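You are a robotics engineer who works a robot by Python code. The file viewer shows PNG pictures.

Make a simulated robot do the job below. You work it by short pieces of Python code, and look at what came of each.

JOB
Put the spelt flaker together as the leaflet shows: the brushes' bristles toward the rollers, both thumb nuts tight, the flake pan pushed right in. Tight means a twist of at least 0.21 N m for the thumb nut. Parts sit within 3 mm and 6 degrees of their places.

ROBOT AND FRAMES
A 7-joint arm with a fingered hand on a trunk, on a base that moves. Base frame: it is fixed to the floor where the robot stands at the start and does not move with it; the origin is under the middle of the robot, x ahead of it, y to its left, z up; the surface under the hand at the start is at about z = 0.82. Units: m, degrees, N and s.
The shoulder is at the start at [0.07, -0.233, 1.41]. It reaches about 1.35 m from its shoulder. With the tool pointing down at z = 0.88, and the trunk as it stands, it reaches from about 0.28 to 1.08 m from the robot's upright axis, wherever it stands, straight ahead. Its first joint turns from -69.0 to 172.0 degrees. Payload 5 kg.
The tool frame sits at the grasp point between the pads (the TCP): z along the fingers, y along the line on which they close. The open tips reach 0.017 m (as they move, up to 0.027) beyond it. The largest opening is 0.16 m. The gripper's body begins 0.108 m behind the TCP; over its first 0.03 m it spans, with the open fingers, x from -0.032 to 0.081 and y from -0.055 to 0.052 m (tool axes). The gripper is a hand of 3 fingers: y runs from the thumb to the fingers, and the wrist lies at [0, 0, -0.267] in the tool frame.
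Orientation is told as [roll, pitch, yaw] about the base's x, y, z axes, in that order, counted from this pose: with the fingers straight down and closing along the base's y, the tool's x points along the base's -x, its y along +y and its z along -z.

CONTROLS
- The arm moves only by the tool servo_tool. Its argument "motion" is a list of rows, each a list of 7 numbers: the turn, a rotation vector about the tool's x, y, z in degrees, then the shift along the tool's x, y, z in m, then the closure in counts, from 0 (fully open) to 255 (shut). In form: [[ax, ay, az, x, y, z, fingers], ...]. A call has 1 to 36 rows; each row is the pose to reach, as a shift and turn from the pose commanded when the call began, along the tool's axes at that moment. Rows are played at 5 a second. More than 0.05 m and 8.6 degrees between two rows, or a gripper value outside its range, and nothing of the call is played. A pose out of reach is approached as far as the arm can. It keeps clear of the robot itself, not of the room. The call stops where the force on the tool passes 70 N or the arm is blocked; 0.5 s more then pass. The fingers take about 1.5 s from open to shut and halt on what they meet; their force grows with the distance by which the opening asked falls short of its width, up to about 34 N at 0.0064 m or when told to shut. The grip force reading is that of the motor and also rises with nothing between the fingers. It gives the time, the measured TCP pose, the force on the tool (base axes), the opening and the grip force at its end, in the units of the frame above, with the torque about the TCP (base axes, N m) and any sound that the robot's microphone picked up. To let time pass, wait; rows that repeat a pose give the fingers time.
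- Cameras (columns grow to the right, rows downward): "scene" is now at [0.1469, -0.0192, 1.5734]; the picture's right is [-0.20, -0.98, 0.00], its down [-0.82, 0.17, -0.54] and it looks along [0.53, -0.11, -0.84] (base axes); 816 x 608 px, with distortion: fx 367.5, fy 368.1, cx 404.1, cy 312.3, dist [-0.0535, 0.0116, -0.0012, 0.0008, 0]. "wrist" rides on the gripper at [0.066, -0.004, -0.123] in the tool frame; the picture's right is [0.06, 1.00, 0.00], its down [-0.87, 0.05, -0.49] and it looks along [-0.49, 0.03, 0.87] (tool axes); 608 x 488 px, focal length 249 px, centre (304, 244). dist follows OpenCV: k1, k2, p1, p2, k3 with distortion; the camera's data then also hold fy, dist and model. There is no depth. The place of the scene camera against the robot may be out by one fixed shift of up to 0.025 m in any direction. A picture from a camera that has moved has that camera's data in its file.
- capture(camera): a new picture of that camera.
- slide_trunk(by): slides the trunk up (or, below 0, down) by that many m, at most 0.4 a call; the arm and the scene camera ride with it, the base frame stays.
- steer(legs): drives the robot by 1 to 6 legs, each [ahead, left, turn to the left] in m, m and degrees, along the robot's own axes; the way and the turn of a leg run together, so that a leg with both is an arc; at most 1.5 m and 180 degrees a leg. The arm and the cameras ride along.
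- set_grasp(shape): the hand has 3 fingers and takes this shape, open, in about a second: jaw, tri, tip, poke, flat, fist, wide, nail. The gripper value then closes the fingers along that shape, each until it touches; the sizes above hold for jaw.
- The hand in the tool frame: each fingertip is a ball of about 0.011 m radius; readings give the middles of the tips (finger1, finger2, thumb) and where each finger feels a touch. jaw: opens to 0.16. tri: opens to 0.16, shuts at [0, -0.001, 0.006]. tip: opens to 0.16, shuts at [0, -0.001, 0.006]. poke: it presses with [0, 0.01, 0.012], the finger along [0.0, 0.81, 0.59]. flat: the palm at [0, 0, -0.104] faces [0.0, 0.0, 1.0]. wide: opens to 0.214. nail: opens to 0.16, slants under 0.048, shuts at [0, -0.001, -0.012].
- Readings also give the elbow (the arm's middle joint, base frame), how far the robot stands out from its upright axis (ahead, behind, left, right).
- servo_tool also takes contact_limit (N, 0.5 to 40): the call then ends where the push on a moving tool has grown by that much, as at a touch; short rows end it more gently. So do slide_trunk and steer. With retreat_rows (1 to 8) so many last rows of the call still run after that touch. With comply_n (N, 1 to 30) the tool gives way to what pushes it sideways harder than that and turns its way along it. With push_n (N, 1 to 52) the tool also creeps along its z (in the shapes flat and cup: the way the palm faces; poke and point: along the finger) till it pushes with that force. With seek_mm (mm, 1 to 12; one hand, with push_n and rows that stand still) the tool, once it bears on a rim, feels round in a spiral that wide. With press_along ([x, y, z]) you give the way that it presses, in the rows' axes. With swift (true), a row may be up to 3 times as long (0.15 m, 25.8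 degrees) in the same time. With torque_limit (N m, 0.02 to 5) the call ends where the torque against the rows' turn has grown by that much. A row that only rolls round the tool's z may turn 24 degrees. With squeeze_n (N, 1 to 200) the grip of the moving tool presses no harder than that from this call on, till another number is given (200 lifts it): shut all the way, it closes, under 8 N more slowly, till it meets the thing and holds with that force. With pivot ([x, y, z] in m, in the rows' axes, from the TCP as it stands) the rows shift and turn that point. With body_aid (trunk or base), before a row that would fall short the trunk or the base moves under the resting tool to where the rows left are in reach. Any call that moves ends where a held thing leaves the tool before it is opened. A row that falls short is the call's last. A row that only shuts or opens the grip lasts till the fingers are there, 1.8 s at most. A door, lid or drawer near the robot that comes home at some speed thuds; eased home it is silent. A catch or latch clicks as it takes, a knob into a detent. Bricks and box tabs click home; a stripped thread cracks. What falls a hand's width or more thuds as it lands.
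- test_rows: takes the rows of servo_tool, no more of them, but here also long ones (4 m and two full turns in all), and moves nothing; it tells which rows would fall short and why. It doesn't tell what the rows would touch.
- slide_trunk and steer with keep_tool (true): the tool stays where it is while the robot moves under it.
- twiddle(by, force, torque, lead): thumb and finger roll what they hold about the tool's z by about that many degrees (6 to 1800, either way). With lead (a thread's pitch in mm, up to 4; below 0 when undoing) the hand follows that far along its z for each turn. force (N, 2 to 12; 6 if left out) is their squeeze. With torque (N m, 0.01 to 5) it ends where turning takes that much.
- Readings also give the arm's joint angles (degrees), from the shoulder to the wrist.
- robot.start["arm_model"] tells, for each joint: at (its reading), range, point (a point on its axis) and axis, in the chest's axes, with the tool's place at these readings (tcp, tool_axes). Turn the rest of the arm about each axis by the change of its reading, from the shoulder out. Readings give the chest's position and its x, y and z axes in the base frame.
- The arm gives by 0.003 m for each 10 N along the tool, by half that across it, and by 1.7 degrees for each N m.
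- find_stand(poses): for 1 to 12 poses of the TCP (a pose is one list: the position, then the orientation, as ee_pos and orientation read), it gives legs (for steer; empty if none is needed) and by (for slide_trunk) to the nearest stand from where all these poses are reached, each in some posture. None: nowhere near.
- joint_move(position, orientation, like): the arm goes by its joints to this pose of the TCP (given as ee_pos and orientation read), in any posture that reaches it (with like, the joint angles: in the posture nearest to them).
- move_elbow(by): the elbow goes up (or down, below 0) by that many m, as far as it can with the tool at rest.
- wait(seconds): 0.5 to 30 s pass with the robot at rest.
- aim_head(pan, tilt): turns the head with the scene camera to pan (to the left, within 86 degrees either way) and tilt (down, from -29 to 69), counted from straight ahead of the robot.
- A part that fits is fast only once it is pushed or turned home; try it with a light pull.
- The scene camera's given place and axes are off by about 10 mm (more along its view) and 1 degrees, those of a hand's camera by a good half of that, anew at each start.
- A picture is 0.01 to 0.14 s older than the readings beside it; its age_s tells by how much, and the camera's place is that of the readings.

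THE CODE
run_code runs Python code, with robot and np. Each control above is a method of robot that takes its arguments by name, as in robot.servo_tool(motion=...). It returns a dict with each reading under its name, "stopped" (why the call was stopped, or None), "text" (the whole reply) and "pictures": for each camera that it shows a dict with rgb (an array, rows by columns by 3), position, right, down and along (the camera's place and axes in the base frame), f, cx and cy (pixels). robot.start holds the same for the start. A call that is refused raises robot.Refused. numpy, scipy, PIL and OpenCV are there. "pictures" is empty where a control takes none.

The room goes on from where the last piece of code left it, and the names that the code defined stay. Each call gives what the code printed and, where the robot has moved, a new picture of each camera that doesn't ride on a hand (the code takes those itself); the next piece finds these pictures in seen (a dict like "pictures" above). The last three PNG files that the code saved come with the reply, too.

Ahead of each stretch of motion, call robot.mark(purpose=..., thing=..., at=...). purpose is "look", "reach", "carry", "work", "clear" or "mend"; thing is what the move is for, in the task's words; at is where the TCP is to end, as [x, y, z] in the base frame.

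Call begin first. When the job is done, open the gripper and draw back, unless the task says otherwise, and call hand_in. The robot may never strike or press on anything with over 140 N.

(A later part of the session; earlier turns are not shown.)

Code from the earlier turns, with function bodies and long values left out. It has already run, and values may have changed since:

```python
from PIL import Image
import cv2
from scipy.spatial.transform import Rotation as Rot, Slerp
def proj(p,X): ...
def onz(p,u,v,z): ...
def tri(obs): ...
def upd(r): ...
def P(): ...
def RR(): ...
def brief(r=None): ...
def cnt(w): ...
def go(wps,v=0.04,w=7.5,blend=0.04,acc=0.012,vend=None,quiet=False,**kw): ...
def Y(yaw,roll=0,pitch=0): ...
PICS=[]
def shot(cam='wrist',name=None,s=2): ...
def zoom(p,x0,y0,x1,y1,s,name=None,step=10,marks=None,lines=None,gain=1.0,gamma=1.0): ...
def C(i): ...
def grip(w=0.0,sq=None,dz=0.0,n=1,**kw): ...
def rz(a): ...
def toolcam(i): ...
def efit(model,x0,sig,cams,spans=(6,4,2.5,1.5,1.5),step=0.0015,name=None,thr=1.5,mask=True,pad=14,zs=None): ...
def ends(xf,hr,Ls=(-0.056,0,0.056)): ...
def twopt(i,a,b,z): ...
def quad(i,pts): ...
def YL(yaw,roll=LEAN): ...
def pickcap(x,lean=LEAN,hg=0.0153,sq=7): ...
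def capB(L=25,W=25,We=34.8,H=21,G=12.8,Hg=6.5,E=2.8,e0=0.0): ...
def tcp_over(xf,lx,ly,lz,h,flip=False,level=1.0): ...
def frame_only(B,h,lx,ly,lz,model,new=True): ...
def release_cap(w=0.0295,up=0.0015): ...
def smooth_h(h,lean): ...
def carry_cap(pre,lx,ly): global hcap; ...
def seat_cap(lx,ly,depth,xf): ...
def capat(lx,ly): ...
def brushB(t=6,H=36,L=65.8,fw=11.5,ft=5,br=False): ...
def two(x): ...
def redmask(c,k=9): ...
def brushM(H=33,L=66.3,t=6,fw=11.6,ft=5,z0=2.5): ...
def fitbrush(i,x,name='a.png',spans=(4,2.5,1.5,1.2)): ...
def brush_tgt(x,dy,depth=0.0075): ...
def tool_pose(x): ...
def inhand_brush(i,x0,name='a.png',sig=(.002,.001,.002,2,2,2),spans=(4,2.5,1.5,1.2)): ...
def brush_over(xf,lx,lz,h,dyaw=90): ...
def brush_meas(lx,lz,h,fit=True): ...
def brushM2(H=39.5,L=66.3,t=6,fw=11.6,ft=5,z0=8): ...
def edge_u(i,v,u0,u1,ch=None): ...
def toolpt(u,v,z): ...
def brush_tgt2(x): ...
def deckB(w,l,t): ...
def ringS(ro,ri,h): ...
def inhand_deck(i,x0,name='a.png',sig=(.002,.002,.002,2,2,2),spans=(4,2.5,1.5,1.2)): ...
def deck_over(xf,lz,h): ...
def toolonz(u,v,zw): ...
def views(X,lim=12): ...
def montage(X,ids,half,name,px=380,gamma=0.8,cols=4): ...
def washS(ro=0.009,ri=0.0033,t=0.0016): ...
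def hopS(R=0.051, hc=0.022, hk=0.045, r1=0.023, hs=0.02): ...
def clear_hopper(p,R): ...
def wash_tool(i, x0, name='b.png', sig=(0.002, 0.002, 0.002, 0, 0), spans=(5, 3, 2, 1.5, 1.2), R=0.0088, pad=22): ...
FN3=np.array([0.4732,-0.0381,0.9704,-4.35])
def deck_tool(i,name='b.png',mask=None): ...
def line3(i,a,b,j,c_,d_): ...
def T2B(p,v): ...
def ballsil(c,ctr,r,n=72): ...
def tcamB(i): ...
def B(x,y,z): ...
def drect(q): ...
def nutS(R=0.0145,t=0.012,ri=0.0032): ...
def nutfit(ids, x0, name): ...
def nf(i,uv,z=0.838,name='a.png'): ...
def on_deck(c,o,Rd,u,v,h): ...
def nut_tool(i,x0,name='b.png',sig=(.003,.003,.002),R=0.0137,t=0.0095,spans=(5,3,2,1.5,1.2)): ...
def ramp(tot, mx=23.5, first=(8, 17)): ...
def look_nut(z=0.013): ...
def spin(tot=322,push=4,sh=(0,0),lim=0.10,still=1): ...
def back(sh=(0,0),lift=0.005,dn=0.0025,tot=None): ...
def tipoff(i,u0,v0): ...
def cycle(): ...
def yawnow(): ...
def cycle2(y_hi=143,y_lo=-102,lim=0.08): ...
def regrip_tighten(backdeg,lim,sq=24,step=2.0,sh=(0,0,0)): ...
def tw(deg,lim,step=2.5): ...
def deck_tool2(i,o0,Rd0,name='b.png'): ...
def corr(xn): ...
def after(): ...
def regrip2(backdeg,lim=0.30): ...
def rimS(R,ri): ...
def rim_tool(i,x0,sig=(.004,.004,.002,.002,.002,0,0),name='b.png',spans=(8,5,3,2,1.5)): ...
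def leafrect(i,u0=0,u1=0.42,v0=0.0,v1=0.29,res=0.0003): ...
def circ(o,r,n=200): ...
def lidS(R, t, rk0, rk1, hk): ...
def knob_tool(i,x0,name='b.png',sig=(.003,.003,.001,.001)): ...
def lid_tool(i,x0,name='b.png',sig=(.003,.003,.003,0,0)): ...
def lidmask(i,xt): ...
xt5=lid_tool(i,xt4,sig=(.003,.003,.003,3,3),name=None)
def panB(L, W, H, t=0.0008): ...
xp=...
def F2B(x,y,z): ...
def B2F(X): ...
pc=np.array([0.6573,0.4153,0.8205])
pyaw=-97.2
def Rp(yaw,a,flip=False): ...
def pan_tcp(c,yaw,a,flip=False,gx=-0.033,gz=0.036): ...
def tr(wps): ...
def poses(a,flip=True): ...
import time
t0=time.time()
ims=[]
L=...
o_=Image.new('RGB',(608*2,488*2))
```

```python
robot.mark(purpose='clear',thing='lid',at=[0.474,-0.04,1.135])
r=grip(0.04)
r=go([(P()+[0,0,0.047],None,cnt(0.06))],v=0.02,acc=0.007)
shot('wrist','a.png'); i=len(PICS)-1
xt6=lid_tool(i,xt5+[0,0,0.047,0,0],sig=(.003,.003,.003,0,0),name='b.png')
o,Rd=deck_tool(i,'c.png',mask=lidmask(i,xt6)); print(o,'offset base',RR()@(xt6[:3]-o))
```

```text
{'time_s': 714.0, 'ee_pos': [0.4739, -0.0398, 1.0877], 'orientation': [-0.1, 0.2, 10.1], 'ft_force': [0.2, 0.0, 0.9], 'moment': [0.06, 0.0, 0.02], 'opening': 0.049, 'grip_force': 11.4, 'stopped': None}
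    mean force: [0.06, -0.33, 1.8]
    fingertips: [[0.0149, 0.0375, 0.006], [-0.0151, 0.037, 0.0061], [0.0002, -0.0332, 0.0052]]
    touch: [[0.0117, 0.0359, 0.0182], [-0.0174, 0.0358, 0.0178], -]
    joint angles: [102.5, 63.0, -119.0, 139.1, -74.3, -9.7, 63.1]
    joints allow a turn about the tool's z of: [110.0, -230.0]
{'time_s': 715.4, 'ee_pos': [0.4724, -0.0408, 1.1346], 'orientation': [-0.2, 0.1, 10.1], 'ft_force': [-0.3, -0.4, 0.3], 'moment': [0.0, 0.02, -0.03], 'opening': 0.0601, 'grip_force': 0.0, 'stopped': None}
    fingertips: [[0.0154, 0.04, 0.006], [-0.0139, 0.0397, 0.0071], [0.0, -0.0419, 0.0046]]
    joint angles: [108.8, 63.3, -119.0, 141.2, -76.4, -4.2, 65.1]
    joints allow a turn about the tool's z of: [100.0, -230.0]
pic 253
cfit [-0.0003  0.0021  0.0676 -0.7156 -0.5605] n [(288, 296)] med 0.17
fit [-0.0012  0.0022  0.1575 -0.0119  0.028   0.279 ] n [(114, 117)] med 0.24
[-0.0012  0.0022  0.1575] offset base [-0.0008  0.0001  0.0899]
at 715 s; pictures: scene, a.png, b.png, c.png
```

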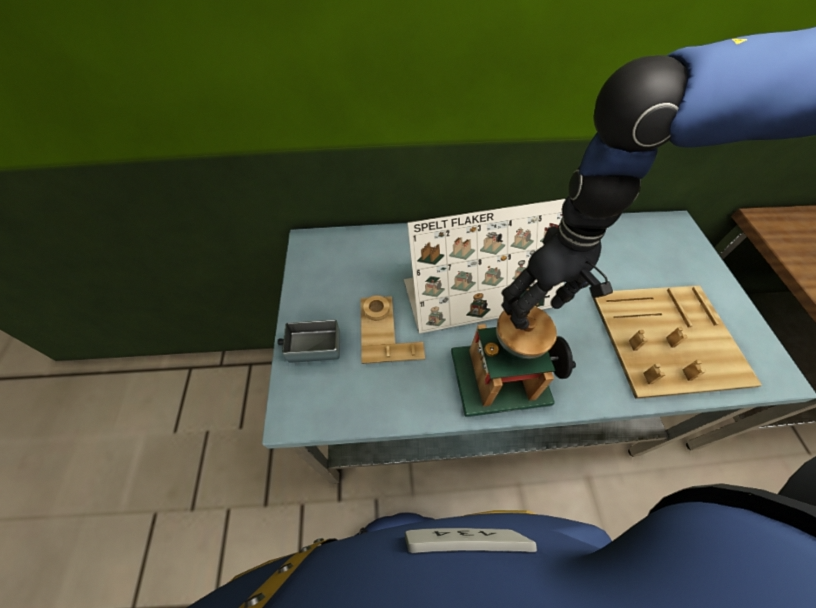

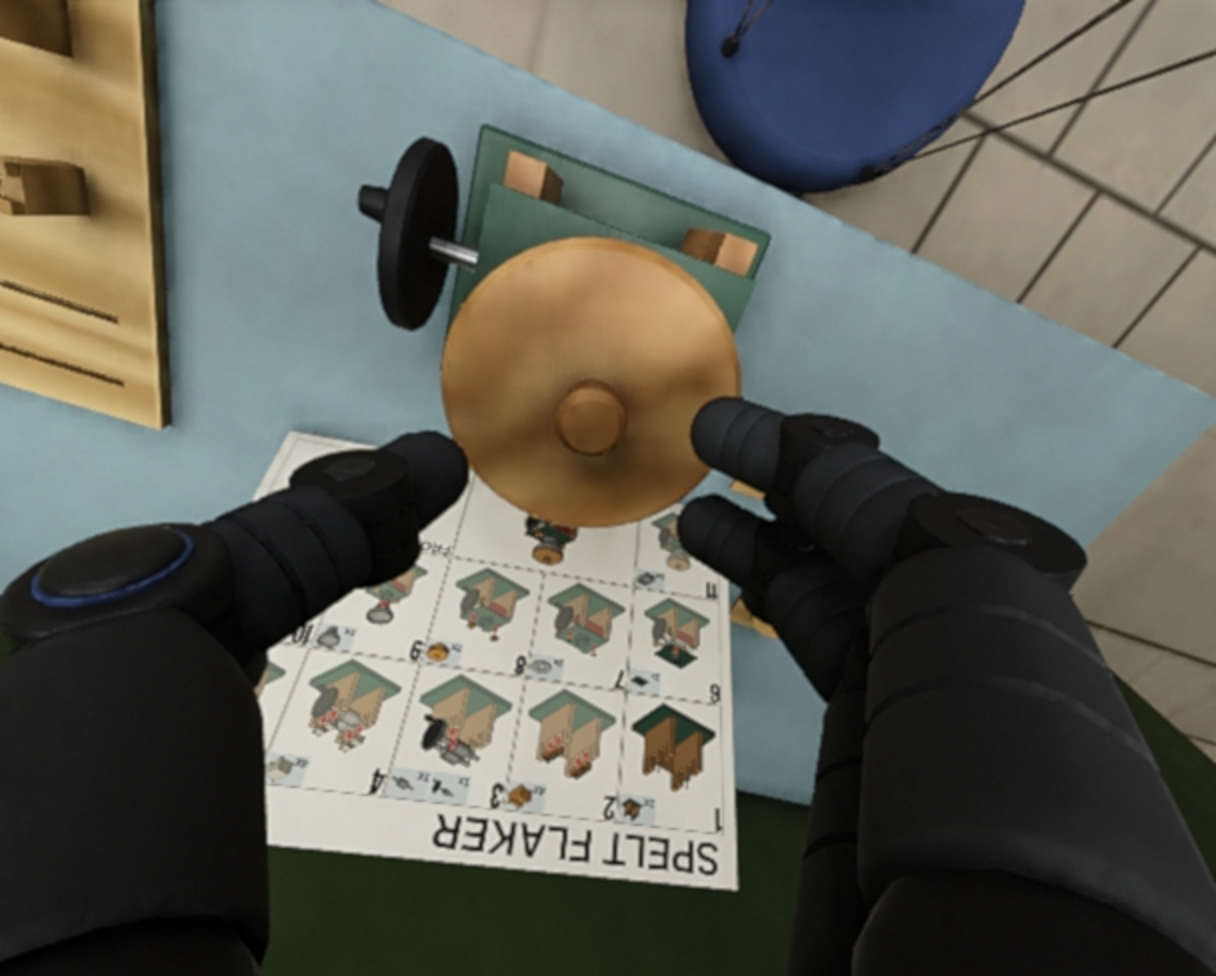

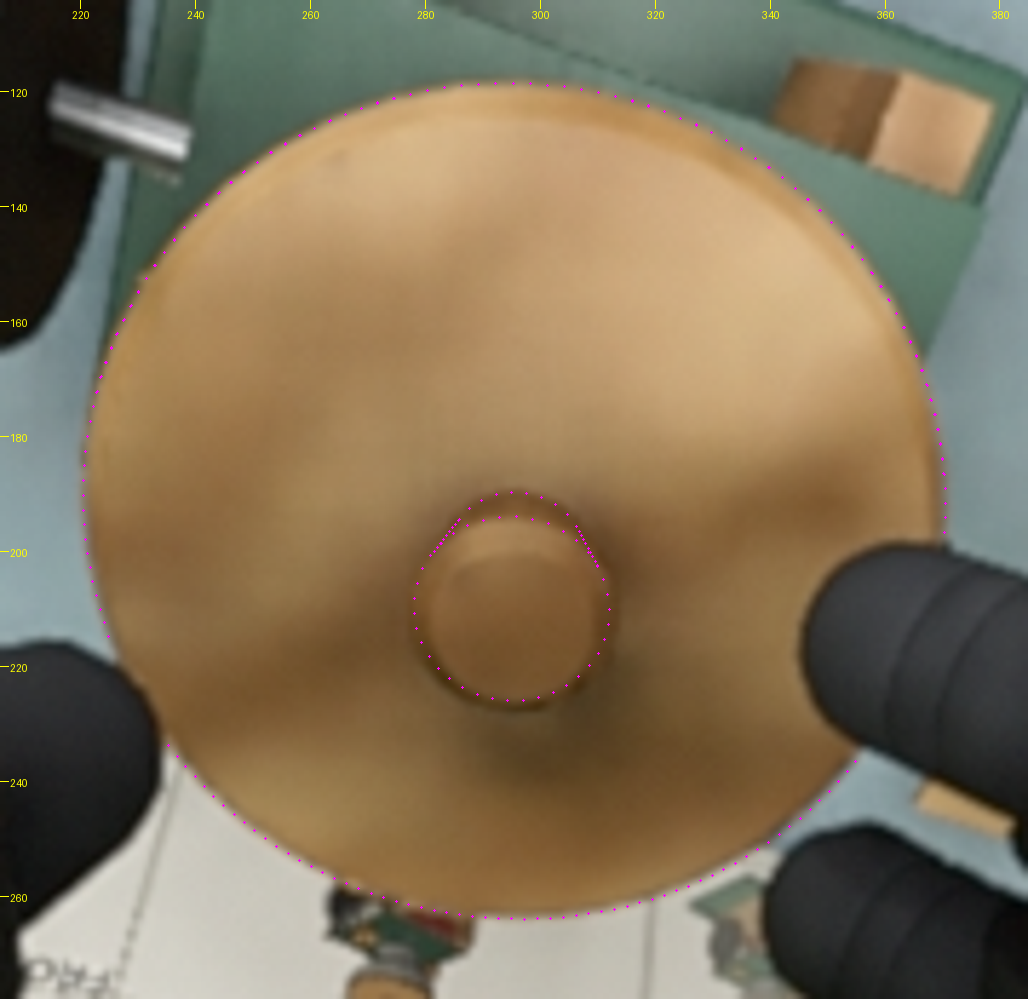

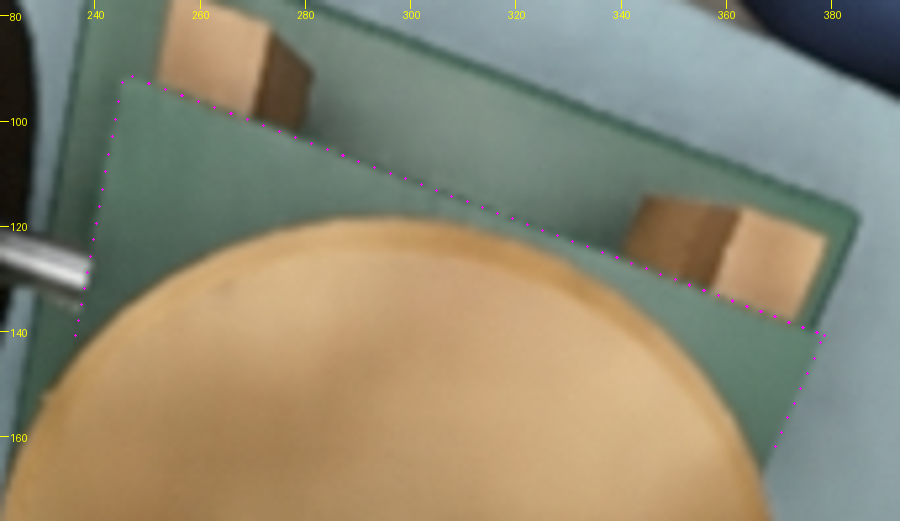

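```python
a_=24
pk,Rk=pan_tcp(pc,pyaw,a_,True)
robot.mark(purpose='reach',thing='flake pan',at=list(np.round(pk,4)))
r=upd(robot.steer(legs=[[-0.21,0.20,0]])); brief(r); print([l for l in r['text'].split('\n') if 'robot x' in l or 'chest pos' in l])
w=[(np.array([0.50,0.34,1.08]),Y(55,0,10))]+poses(a_)
print(tr(w))
```

```text
{'time_s': 717.9, 'ee_pos': [0.261, 0.1625, 1.1346], 'orientation': [-0.2, 0.2, 10.1], 'ft_force': [-0.5, -0.1, 0.7], 'moment': [-0.01, 0.0, 0.01], 'opening': 0.0599, 'grip_force': 0.0, 'stopped': None}
    fingertips: [[0.0154, 0.04, 0.006], [-0.0139, 0.0397, 0.0071], [0.0, -0.0419, 0.0046]]
    joint angles: [108.8, 63.2, -118.9, 141.3, -76.5, -4.1, 65.1]
['robot x, y, heading: [-0.211, 0.4942, -0.3]', 'chest position: [-0.2067, 0.4924, 1.5301]']
every row is in reach
at 718 s; pictures: scene
```

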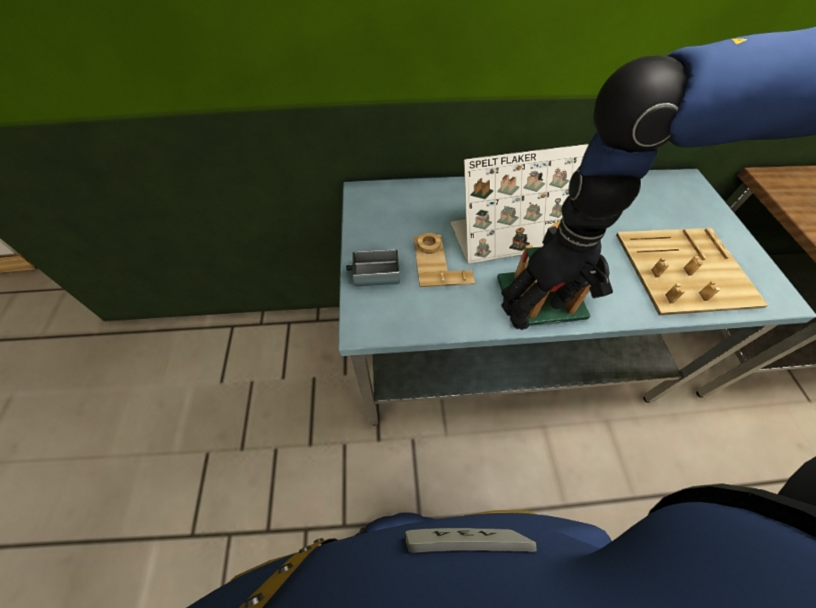

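```python
shot('wrist','b.png')
hov=pk+[0,0,0.055]
r=go([(np.array([0.50,0.35,1.05]),Y(55,0,12),cnt(0.10)),(hov+[-0.01,-0.003,0.04],Rk,cnt(0.116)),(hov,Rk,None)],v=0.045,blend=0.05,acc=0.009,vend=0.008)
shot('wrist','a.png'); i=len(PICS)-1
xp2=efit(lambda x:(panB(*x[4:7]),x[:3],rz(x[3])),xp,(.005,.005,.002,2,.003,.002,.002),[tcamB(i)],name='c.png',spans=(8,5,3,2,1.5),step=0.003)
```

```text
pic 254
{'time_s': 721.9, 'ee_pos': [0.6626, 0.4492, 0.9162], 'orientation': [0.0, 24.1, 83.0], 'ft_force': [-0.4, 0.2, -0.6], 'moment': [0.03, 0.0, 0.01], 'opening': 0.1136, 'grip_force': 0.0, 'stopped': None}
    fingertips: [[0.0156, 0.0678, 0.0062], [-0.015, 0.0676, 0.0061], [-0.0006, -0.0704, 0.0049]]
    joint angles: [87.5, -5.4, -133.1, 55.0, -75.5, 12.8, -21.4]
    joints allow a turn about the tool's z of: [200.0, -150.0]
pic 255
fit [  0.642    0.2935  -0.1497 -96.987    0.8395   0.5478   0.0567] n [(279, 288)] med 0.19
at 722 s; pictures: scene, b.png, a.png, c.png
```

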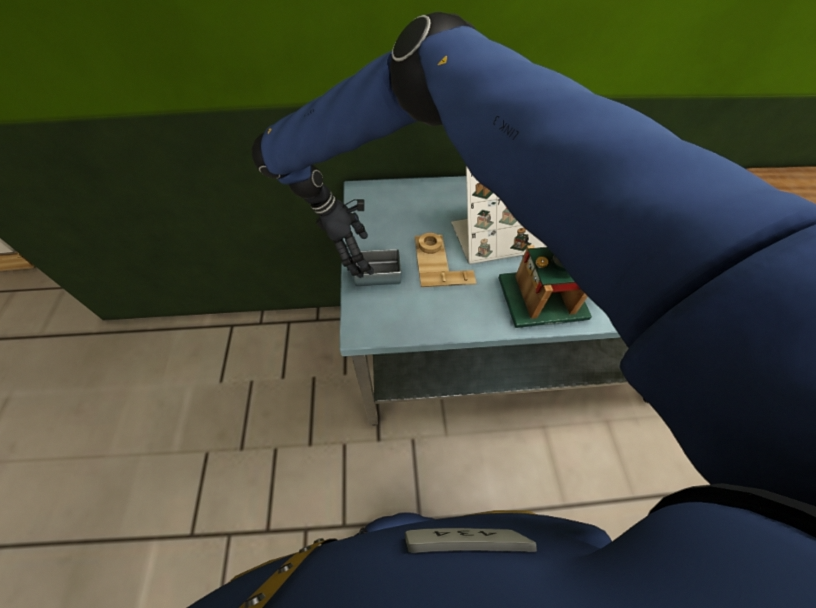

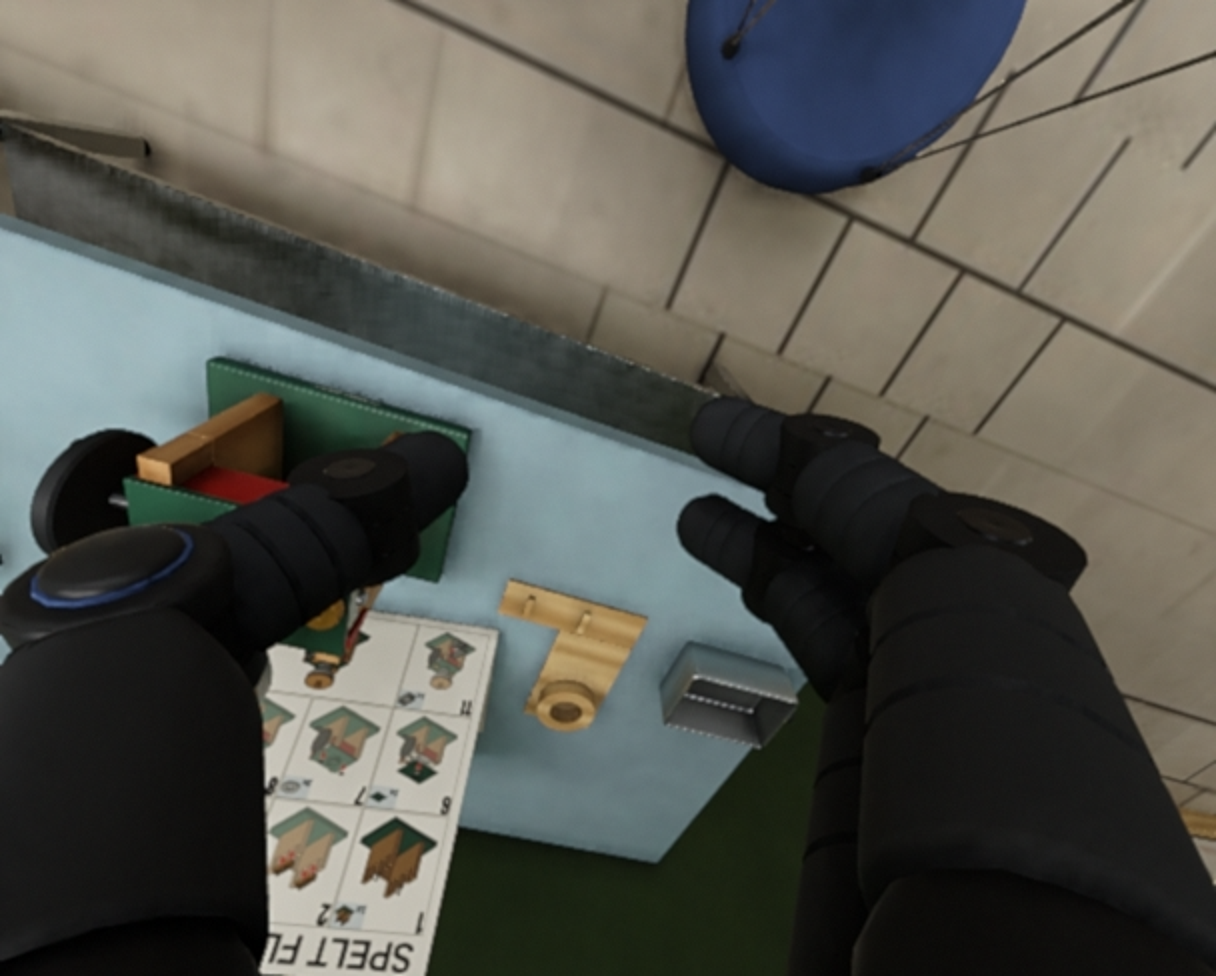

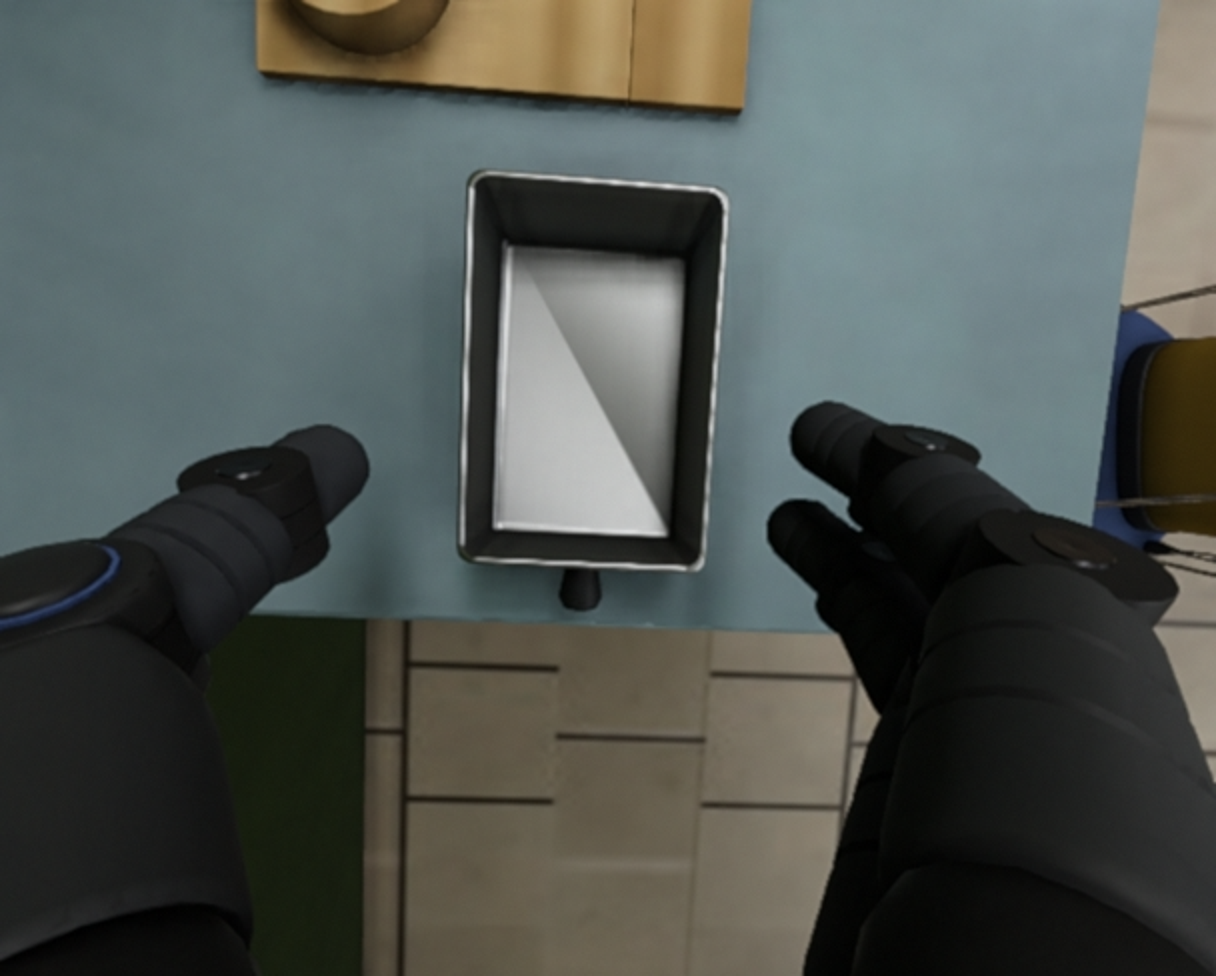

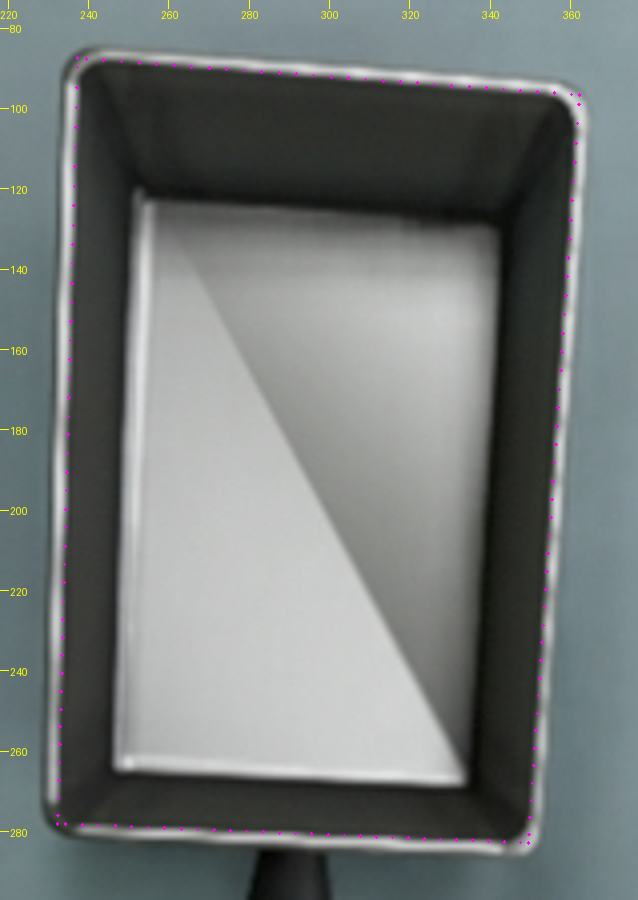

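```python
def rimB(L,W): return np.array([[[-L/2,-W/2,-0.0002],[L/2,W/2,0]]])
xp2=efit(lambda x:(rimB(*x[4:6]),x[:3],rz(x[3])),[0.6573,0.4153,0.8775,-97.0,0.126,0.0825],(.004,.004,0,2,.003,.002),[tcamB(255)],name='c.png',spans=(4,3,2,1.5),step=0.002)
c=tcamB(255); Rpn=rz(xp2[3])
for nm,(u,v,z) in {'knob end':(290,305,0.857),'knob L':(279.5,299,0.857),'knob R':(300.7,300,0.857),'outer L':(231,180,0.8775),'outer R':(358.7,180,0.8775),'outer far':(300,88.5,0.8775),'outer near':(320,285,0.8775)}.items():
    print(nm,Rpn.T@(onz(c,u,v,z)-xp2[:3]))
zoom(PICS[255],220,250,370,320,9,'a.png',gamma=0.6)
print(tri([(tcamB(255),290,299),(C(60),243,387)]))
```

```text
fit [  0.6568   0.4158   0.8775 -97.0004   0.1271   0.0829] n [(203, 210)] med 0.17
knob end [-0.0884  0.0003 -0.0205]
knob L [-0.0839  0.0089 -0.0205]
knob R [-0.084  -0.008  -0.0205]
outer L [0.0038 0.0441 0.    ]
outer R [ 0.0088 -0.0429  0.    ]
outer far [0.0658 0.0004 0.    ]
outer near [-0.066  -0.0204  0.    ]
(array([0.6675, 0.4979, 0.8568]), [array([-0.1, -1. ]), array([0.7, 0.4])])
at 722 s; pictures: c.png, a.png
```

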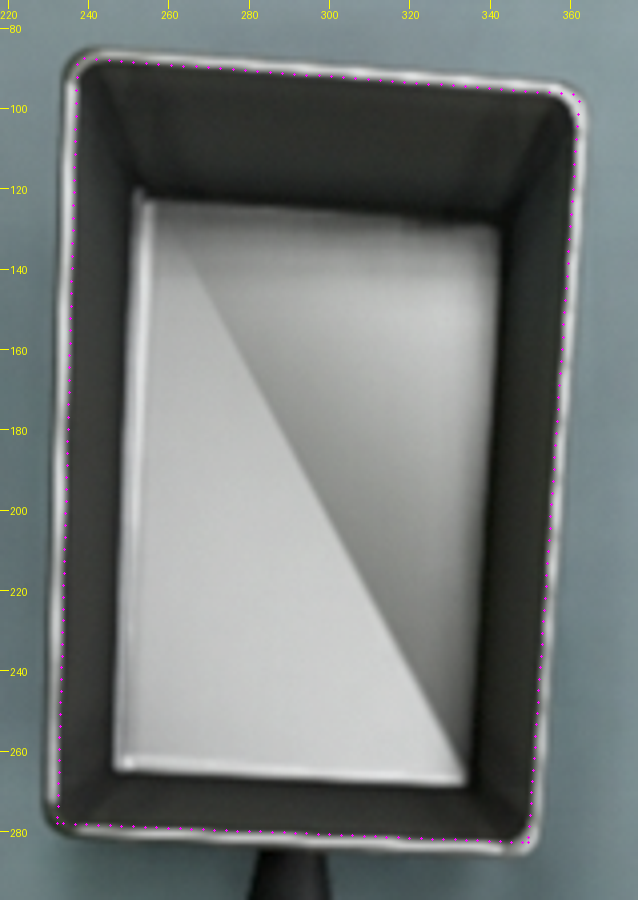

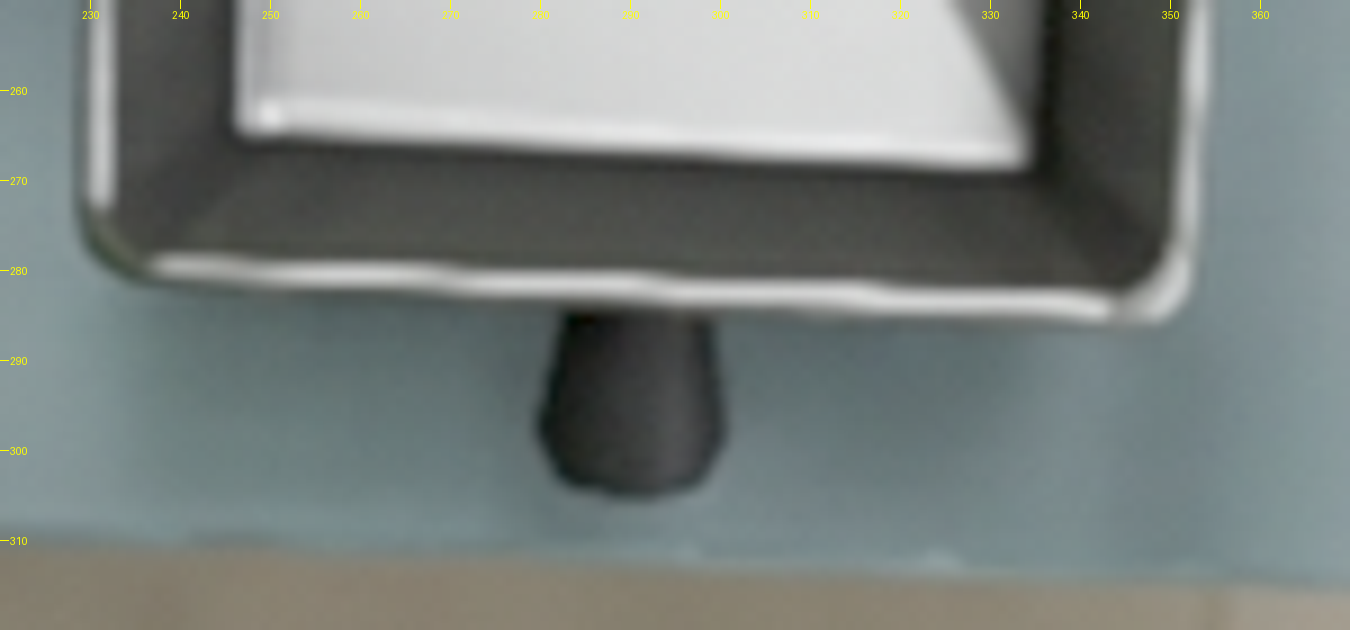

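```python
pc=np.array([xp2[0],xp2[1],0.8205]); pyaw=xp2[3]
pk,Rk=pan_tcp(pc,pyaw,a_,True,gx=-0.033,gz=0.036); pk=pk+Rk@np.array([0,0.0013,0])
robot.mark(purpose='reach',thing='flake pan',at=list(np.round(pk,4)))
r=go([(pk+[0,0,0.025],Rk,cnt(0.108)),(pk,Rk,cnt(0.104))],v=0.015,acc=0.006,vend=0.005)
def pan_tool(i,x0,name='b.png',sig=(.003,.003,.003,2,2,2),spans=(5,3,2,1.5)):
    # x: rim centre in the tool frame, and a small turn from the nominal seat
    Rn=Rp(0,a_,True).T
    x=efit(lambda x:(rimB(0.1271,0.0829),x[:3],Rn@Rot.from_rotvec(x[3:],degrees=True).as_matrix()),x0,sig,[toolcam(i)],name=name,spans=spans,step=0.002)
    return x,Rn@Rot.from_rotvec(x[3:],degrees=True).as_matrix()
shot('wrist'); i=len(PICS)-1
x0=np.r_[RR().T@(xp2[:3]-P()),0,0,0]; print(x0)
xq,Rq=pan_tool(i,x0)
if abs(xq[1]+0.0013)<0.003:
    r=grip(0,28,n=2)
    shot('wrist','a.png'); i=len(PICS)-1
    xq1,Rq1=pan_tool(i,xq)
```

```text
{'time_s': 723.5, 'ee_pos': [0.6597, 0.4519, 0.8621], 'orientation': [-0.2, 24.1, 82.8], 'ft_force': [-0.3, -0.3, 0.7], 'moment': [-0.03, 0.01, 0.0], 'opening': 0.1035, 'grip_force': 0.0, 'stopped': None}
    fingertips: [[0.0151, 0.0619, 0.006], [-0.0149, 0.0619, 0.0071], [0.0004, -0.0638, 0.0052]]
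    joint angles: [82.8, -7.2, -134.6, 49.3, -73.6, 12.1, -22.7]
    joints allow a turn about the tool's z of: [200.0, -150.0]
pic 256
[ 0.0393 -0.0016  0.0007  0.      0.      0.    ]
fit [ 0.039  -0.0017  0.0005  0.112   0.4519  0.0513] n [(206, 211)] med 0.17
{'time_s': 725.1, 'ee_pos': [0.6607, 0.4512, 0.8609], 'orientation': [0.0, 24.2, 82.9], 'ft_force': [-0.5, -0.5, 0.1], 'moment': [0.0, 0.05, 0.02], 'opening': 0.0833, 'grip_force': 27.5, 'stopped': None}
    mean force: [-0.06, -0.11, 0.05]
    fingertips: [[0.0149, 0.0508, 0.0061], [-0.0156, 0.0508, 0.0063], [0.0001, -0.0544, 0.0047]]
    touch: [[0.0149, 0.0441, 0.0052], [-0.0151, 0.0443, 0.0063], [0.0001, -0.0454, 0.0057]]
    joint angles: [82.7, -7.2, -134.7, 49.2, -73.6, 12.1, -22.8]
    joints allow a turn about the tool's z of: [200.0, -150.0]
pic 257
fit [ 0.0389 -0.0016 -0.0005  0.1153  0.4146 -0.091 ] n [(206, 211)] med 0.17
at 725 s; pictures: scene, a.png, b.png
```

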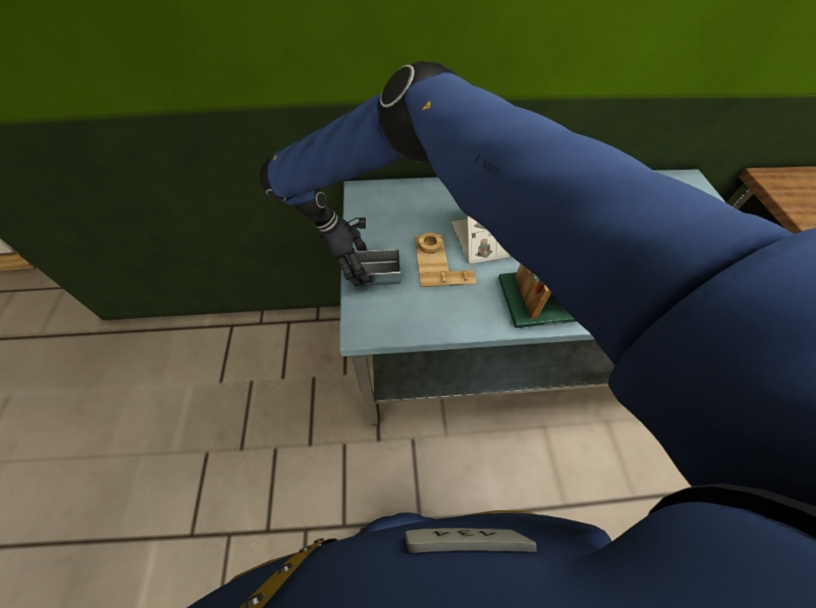

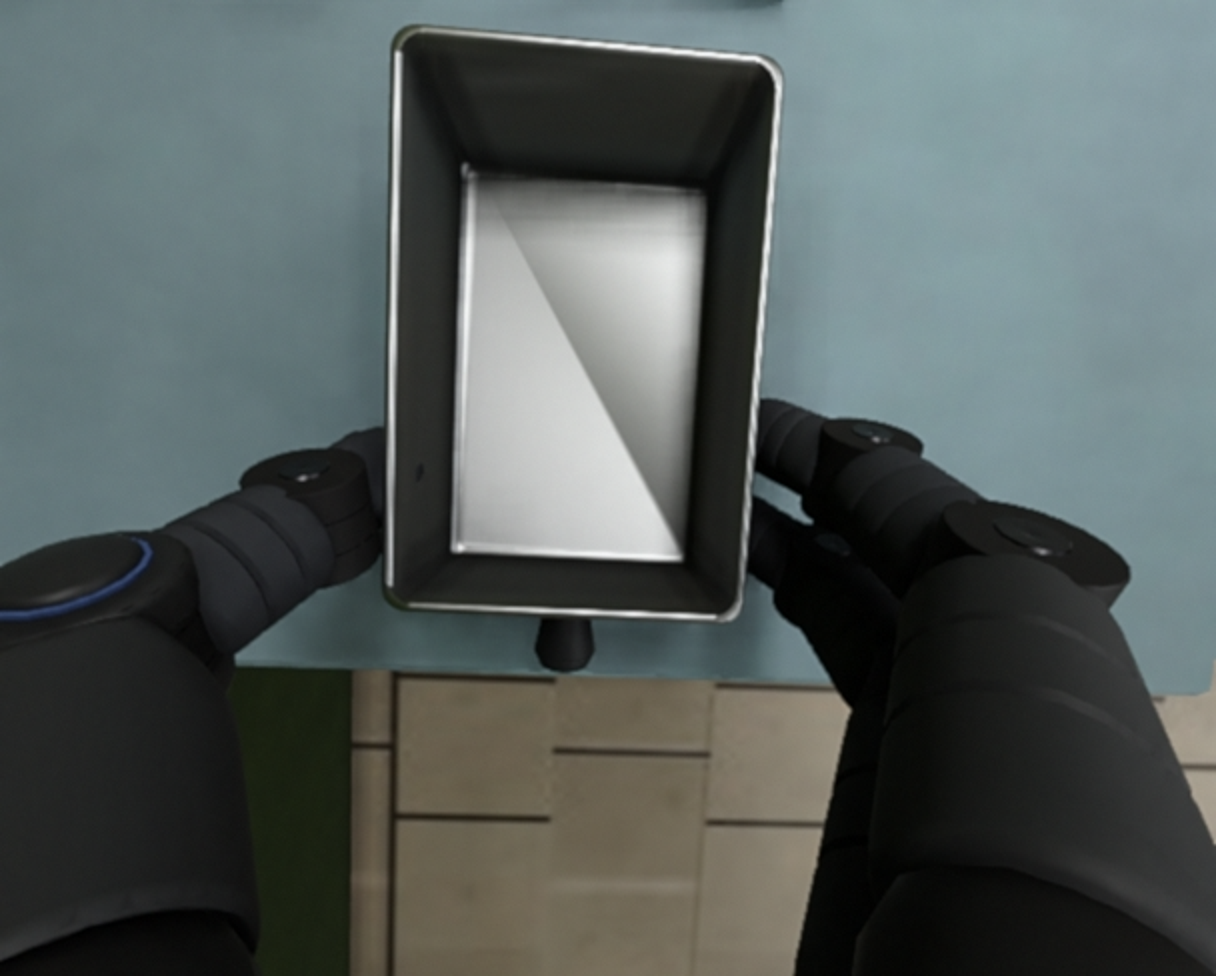

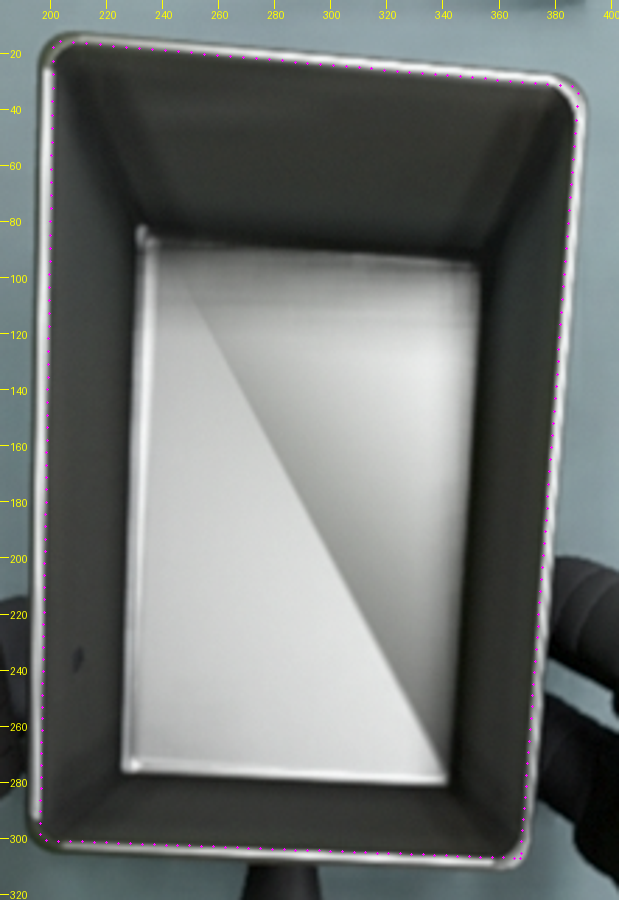

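```python
robot.mark(purpose='carry',thing='flake pan',at=list(np.round(F2B(-0.104,0,0.886),4)))
r=go([(P()+[0,0,0.02],None,None)],v=0.01,acc=0.005)
shot('wrist'); i=len(PICS)-1
xq2,Rq2=pan_tool(i,xq1,sig=(.003,.003,.003,3,4,3),spans=(8,5,3,2,1.5))
```

```text
{'time_s': 726.7, 'ee_pos': [0.6596, 0.4493, 0.8816], 'orientation': [-0.1, 23.9, 82.8], 'ft_force': [-0.3, 0.2, -1.9], 'moment': [0.08, -0.03, -0.01], 'opening': 0.0832, 'grip_force': 28.0, 'stopped': None}
    fingertips: [[0.0149, 0.0508, 0.0061], [-0.0156, 0.0508, 0.0063], [0.0001, -0.0544, 0.0047]]
    touch: [[0.0152, 0.0442, 0.0063], [-0.0149, 0.0442, 0.0063], [0.0003, -0.0459, 0.0051]]
    joint angles: [85.0, -6.4, -134.7, 52.5, -73.6, 12.8, -21.3]
    joints allow a turn about the tool's z of: [200.0, -150.0]
pic 258
fit [ 0.0391 -0.0019 -0.001   0.4325 -0.3701  0.2802] n [(185, 211)] med 0.22
at 727 s; pictures: scene, b.png
```

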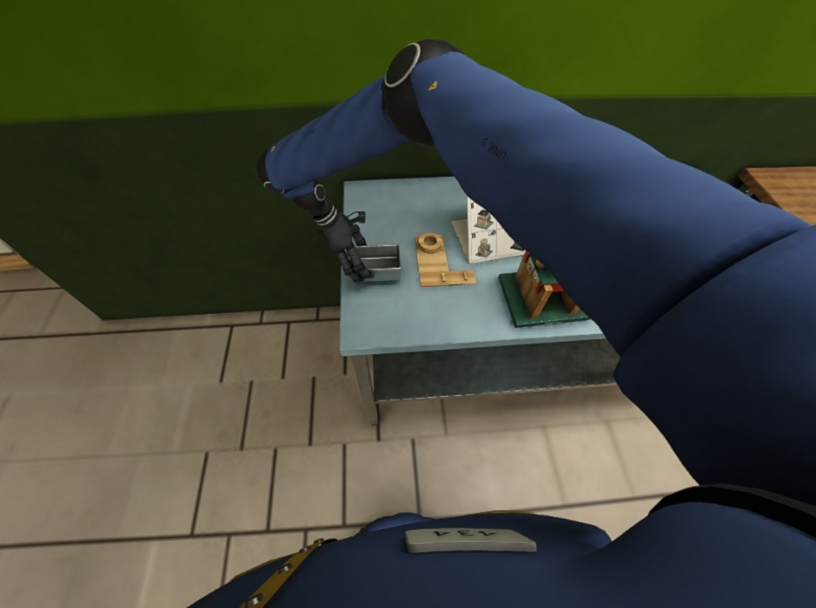

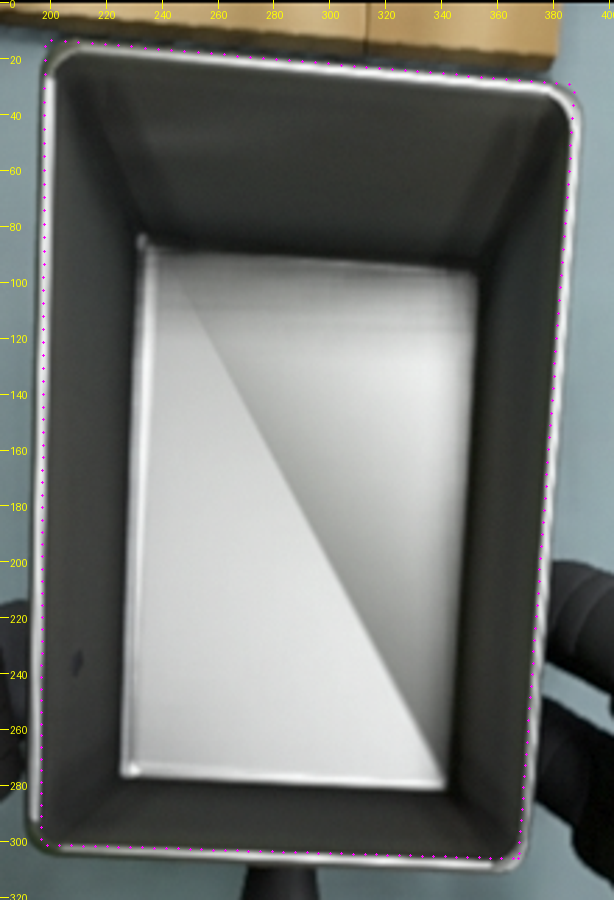

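```python
rimT=xq1[:3].copy()
def tcp_pan(fx,fy,zb,R,rimT=None,H=0.057):
    return F2B(fx,fy,zb+H)-R@rimT
Rd0=Rp(FN3[3],a_,True)
d0=tcp_pan(-0.152,0,0.853,Rd0,rimT); print(d0)
wp=[(np.array([0.63,0.445,0.905]),Rp(-93,a_,True),None),(np.array([0.40,0.32,0.915]),Rp(-48,a_,True),None),(np.array([0.275,0.13,0.91]),Rp(-12,a_,True),None),(d0+[-0.012,0.015,0.004],Rd0,None),(d0,Rd0,None)]
t=tr([(p,R) for p,R,_ in wp]); print(t)
if t.startswith('every'):
    r=go(wp,v=0.04,w=7,blend=0.07,acc=0.007,vend=0.005)
    shot('wrist','a.png'); i=len(PICS)-1
    xq3,Rq3=pan_tool(i,xq1+[0,0,0.0005,0,0.7,0],sig=(.003,.003,.003,3,4,3),spans=(3,2,1.5,1.2))
```

```text
[ 0.2863 -0.0255  0.8937]
every row is in reach
{'time_s': 732.7, 'ee_pos': [0.2869, -0.024, 0.8953], 'orientation': [0.0, 24.1, 175.6], 'ft_force': [0.6, 0.1, -3.4], 'moment': [0.0, 0.04, 0.0], 'opening': 0.0831, 'grip_force': 27.7, 'stopped': None}
    fingertips: [[0.0149, 0.0508, 0.0061], [-0.0156, 0.0508, 0.0063], [0.0001, -0.0544, 0.0047]]
    touch: [[0.0145, 0.0435, 0.0054], [-0.0149, 0.0444, 0.0059], [0.0005, -0.0458, 0.005]]
    joint angles: [77.9, 85.3, -125.9, 124.4, -22.8, -37.3, -159.7]
    joints allow a turn about the tool's z of: [330.0, -10.0]
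pic 259
fit [ 0.0389 -0.0021  0.0002  0.0015  1.129   0.0609] n [(183, 211)] med 0.25
at 733 s; pictures: scene, a.png, b.png
```

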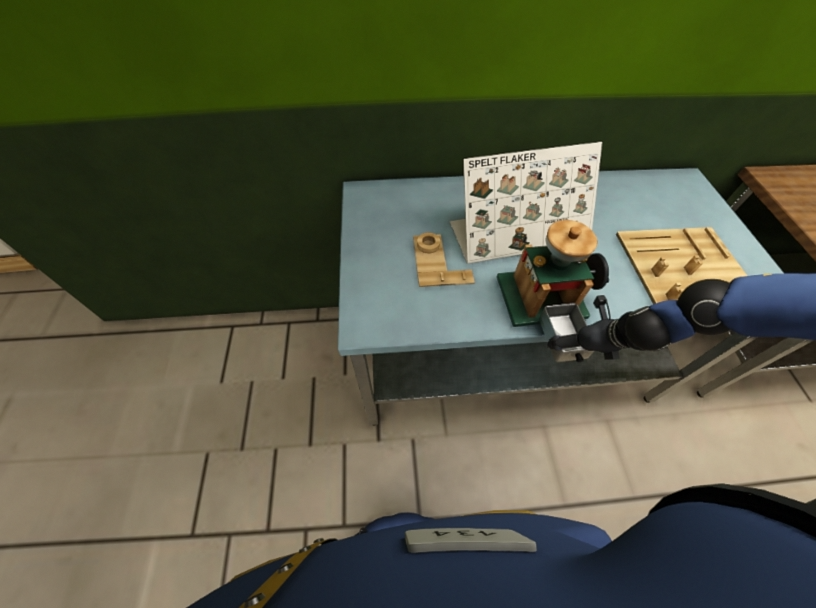

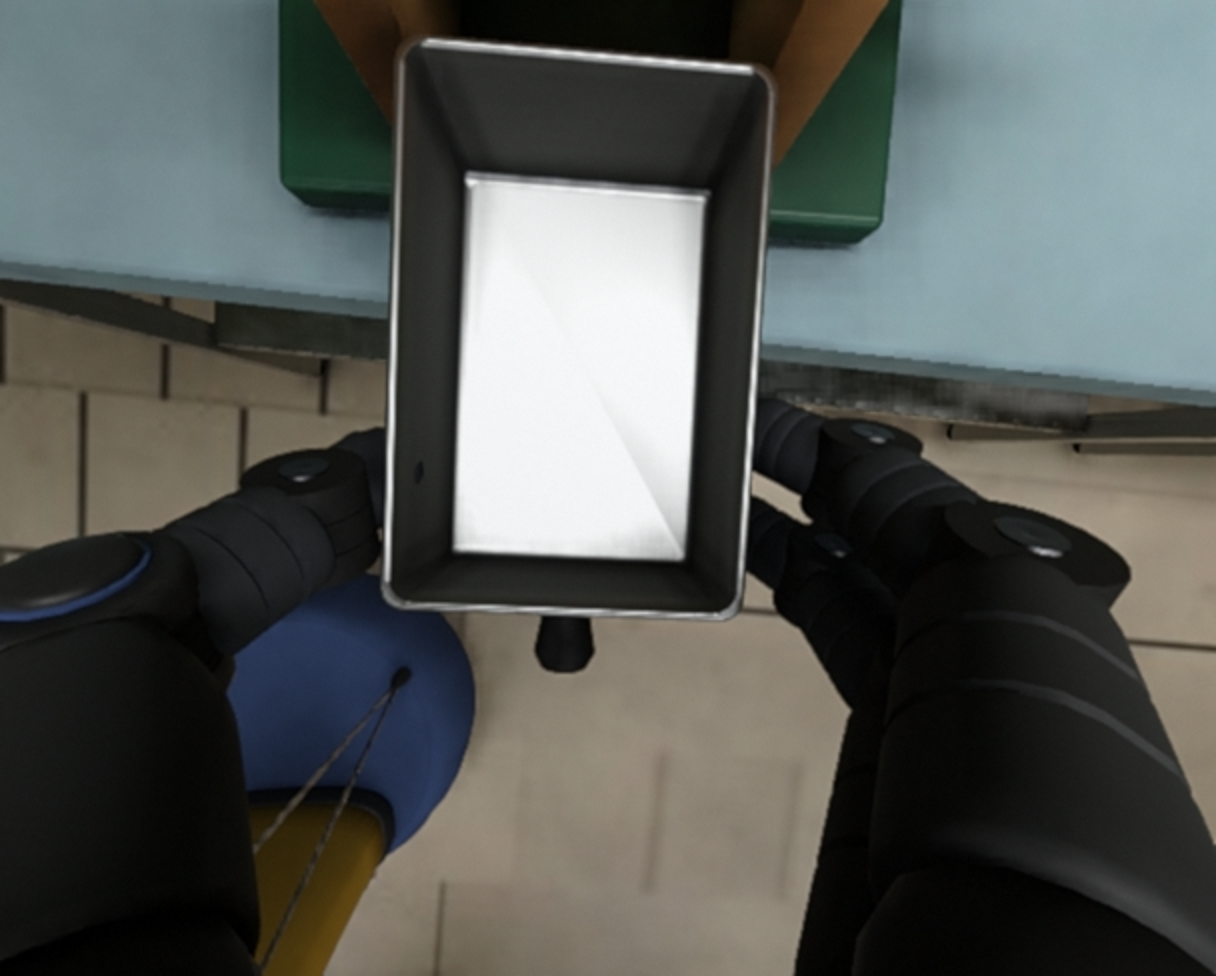

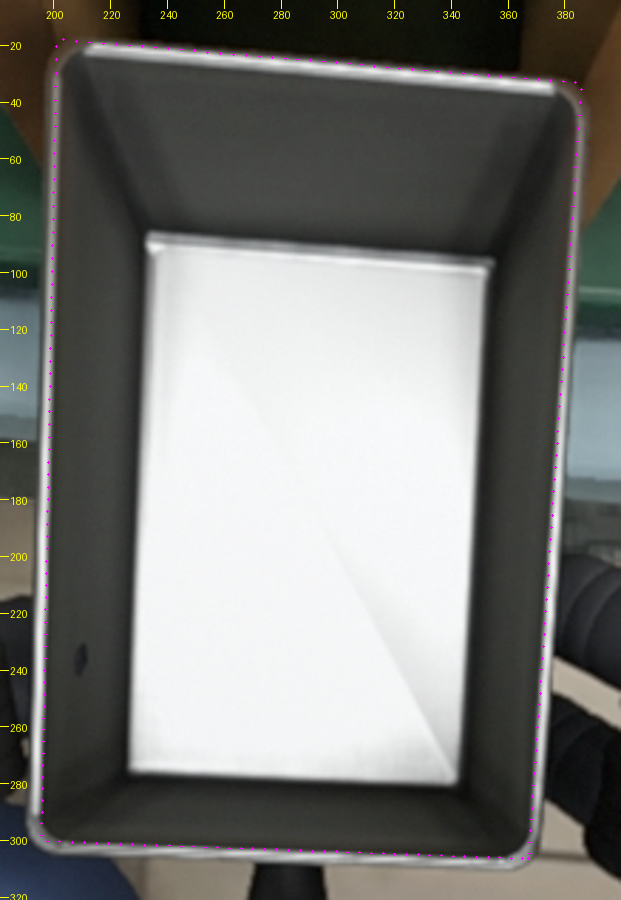

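```python
xq3,Rq3=pan_tool(259,xq1+[-0.0003,0,0.0016,0,2.3,0],sig=(.003,.003,.003,3,4,3),spans=(2,1.5,1.2))
def panmask(i,xq,Rq,m=0.004):
    c=toolcam(i); mk=np.zeros(c['rgb'].shape[:2],np.uint8)
    X=np.array([[sx*(0.066+m),sy*(0.0435+m),z] for sx in(-1,1) for sy in(-1,1) for z in(0,-0.057)])@Rq.T+xq[:3]
    cv2.fillConvexPoly(mk,cv2.convexHull(np.round(proj(c,X)).astype(np.int32)),1); return mk>0
c=tcamB(259)
Ls=[]
for s in(-1,1):
    for y in(0.0469,0.0649): Ls.append(proj(c,np.array([F2B(-0.074,s*y,z) for z in(0.844,0.94)])))
    Ls.append(proj(c,np.array([F2B(x,s*0.0469,0.844) for x in(-0.074,0.062)])))
    Ls.append(proj(c,np.array([F2B(x,s*0.107,0.844) for x in(-0.0875,0.062)])))
Ls.append(proj(c,np.array([F2B(-0.0875,y,0.844) for y in(-0.107,0.107)])))
zoom(PICS[259],120,0,470,130,4.3,'a.png',gamma=0.55,lines=Ls)
zoom(PICS[259],120,0,470,130,4.3,'c.png',gamma=0.55)
```

```text
fit [ 0.0386 -0.0019  0.0011 -0.0377  2.7408 -0.1654] n [(184, 212)] med 0.2
at 733 s; pictures: b.png, a.png, c.png
```

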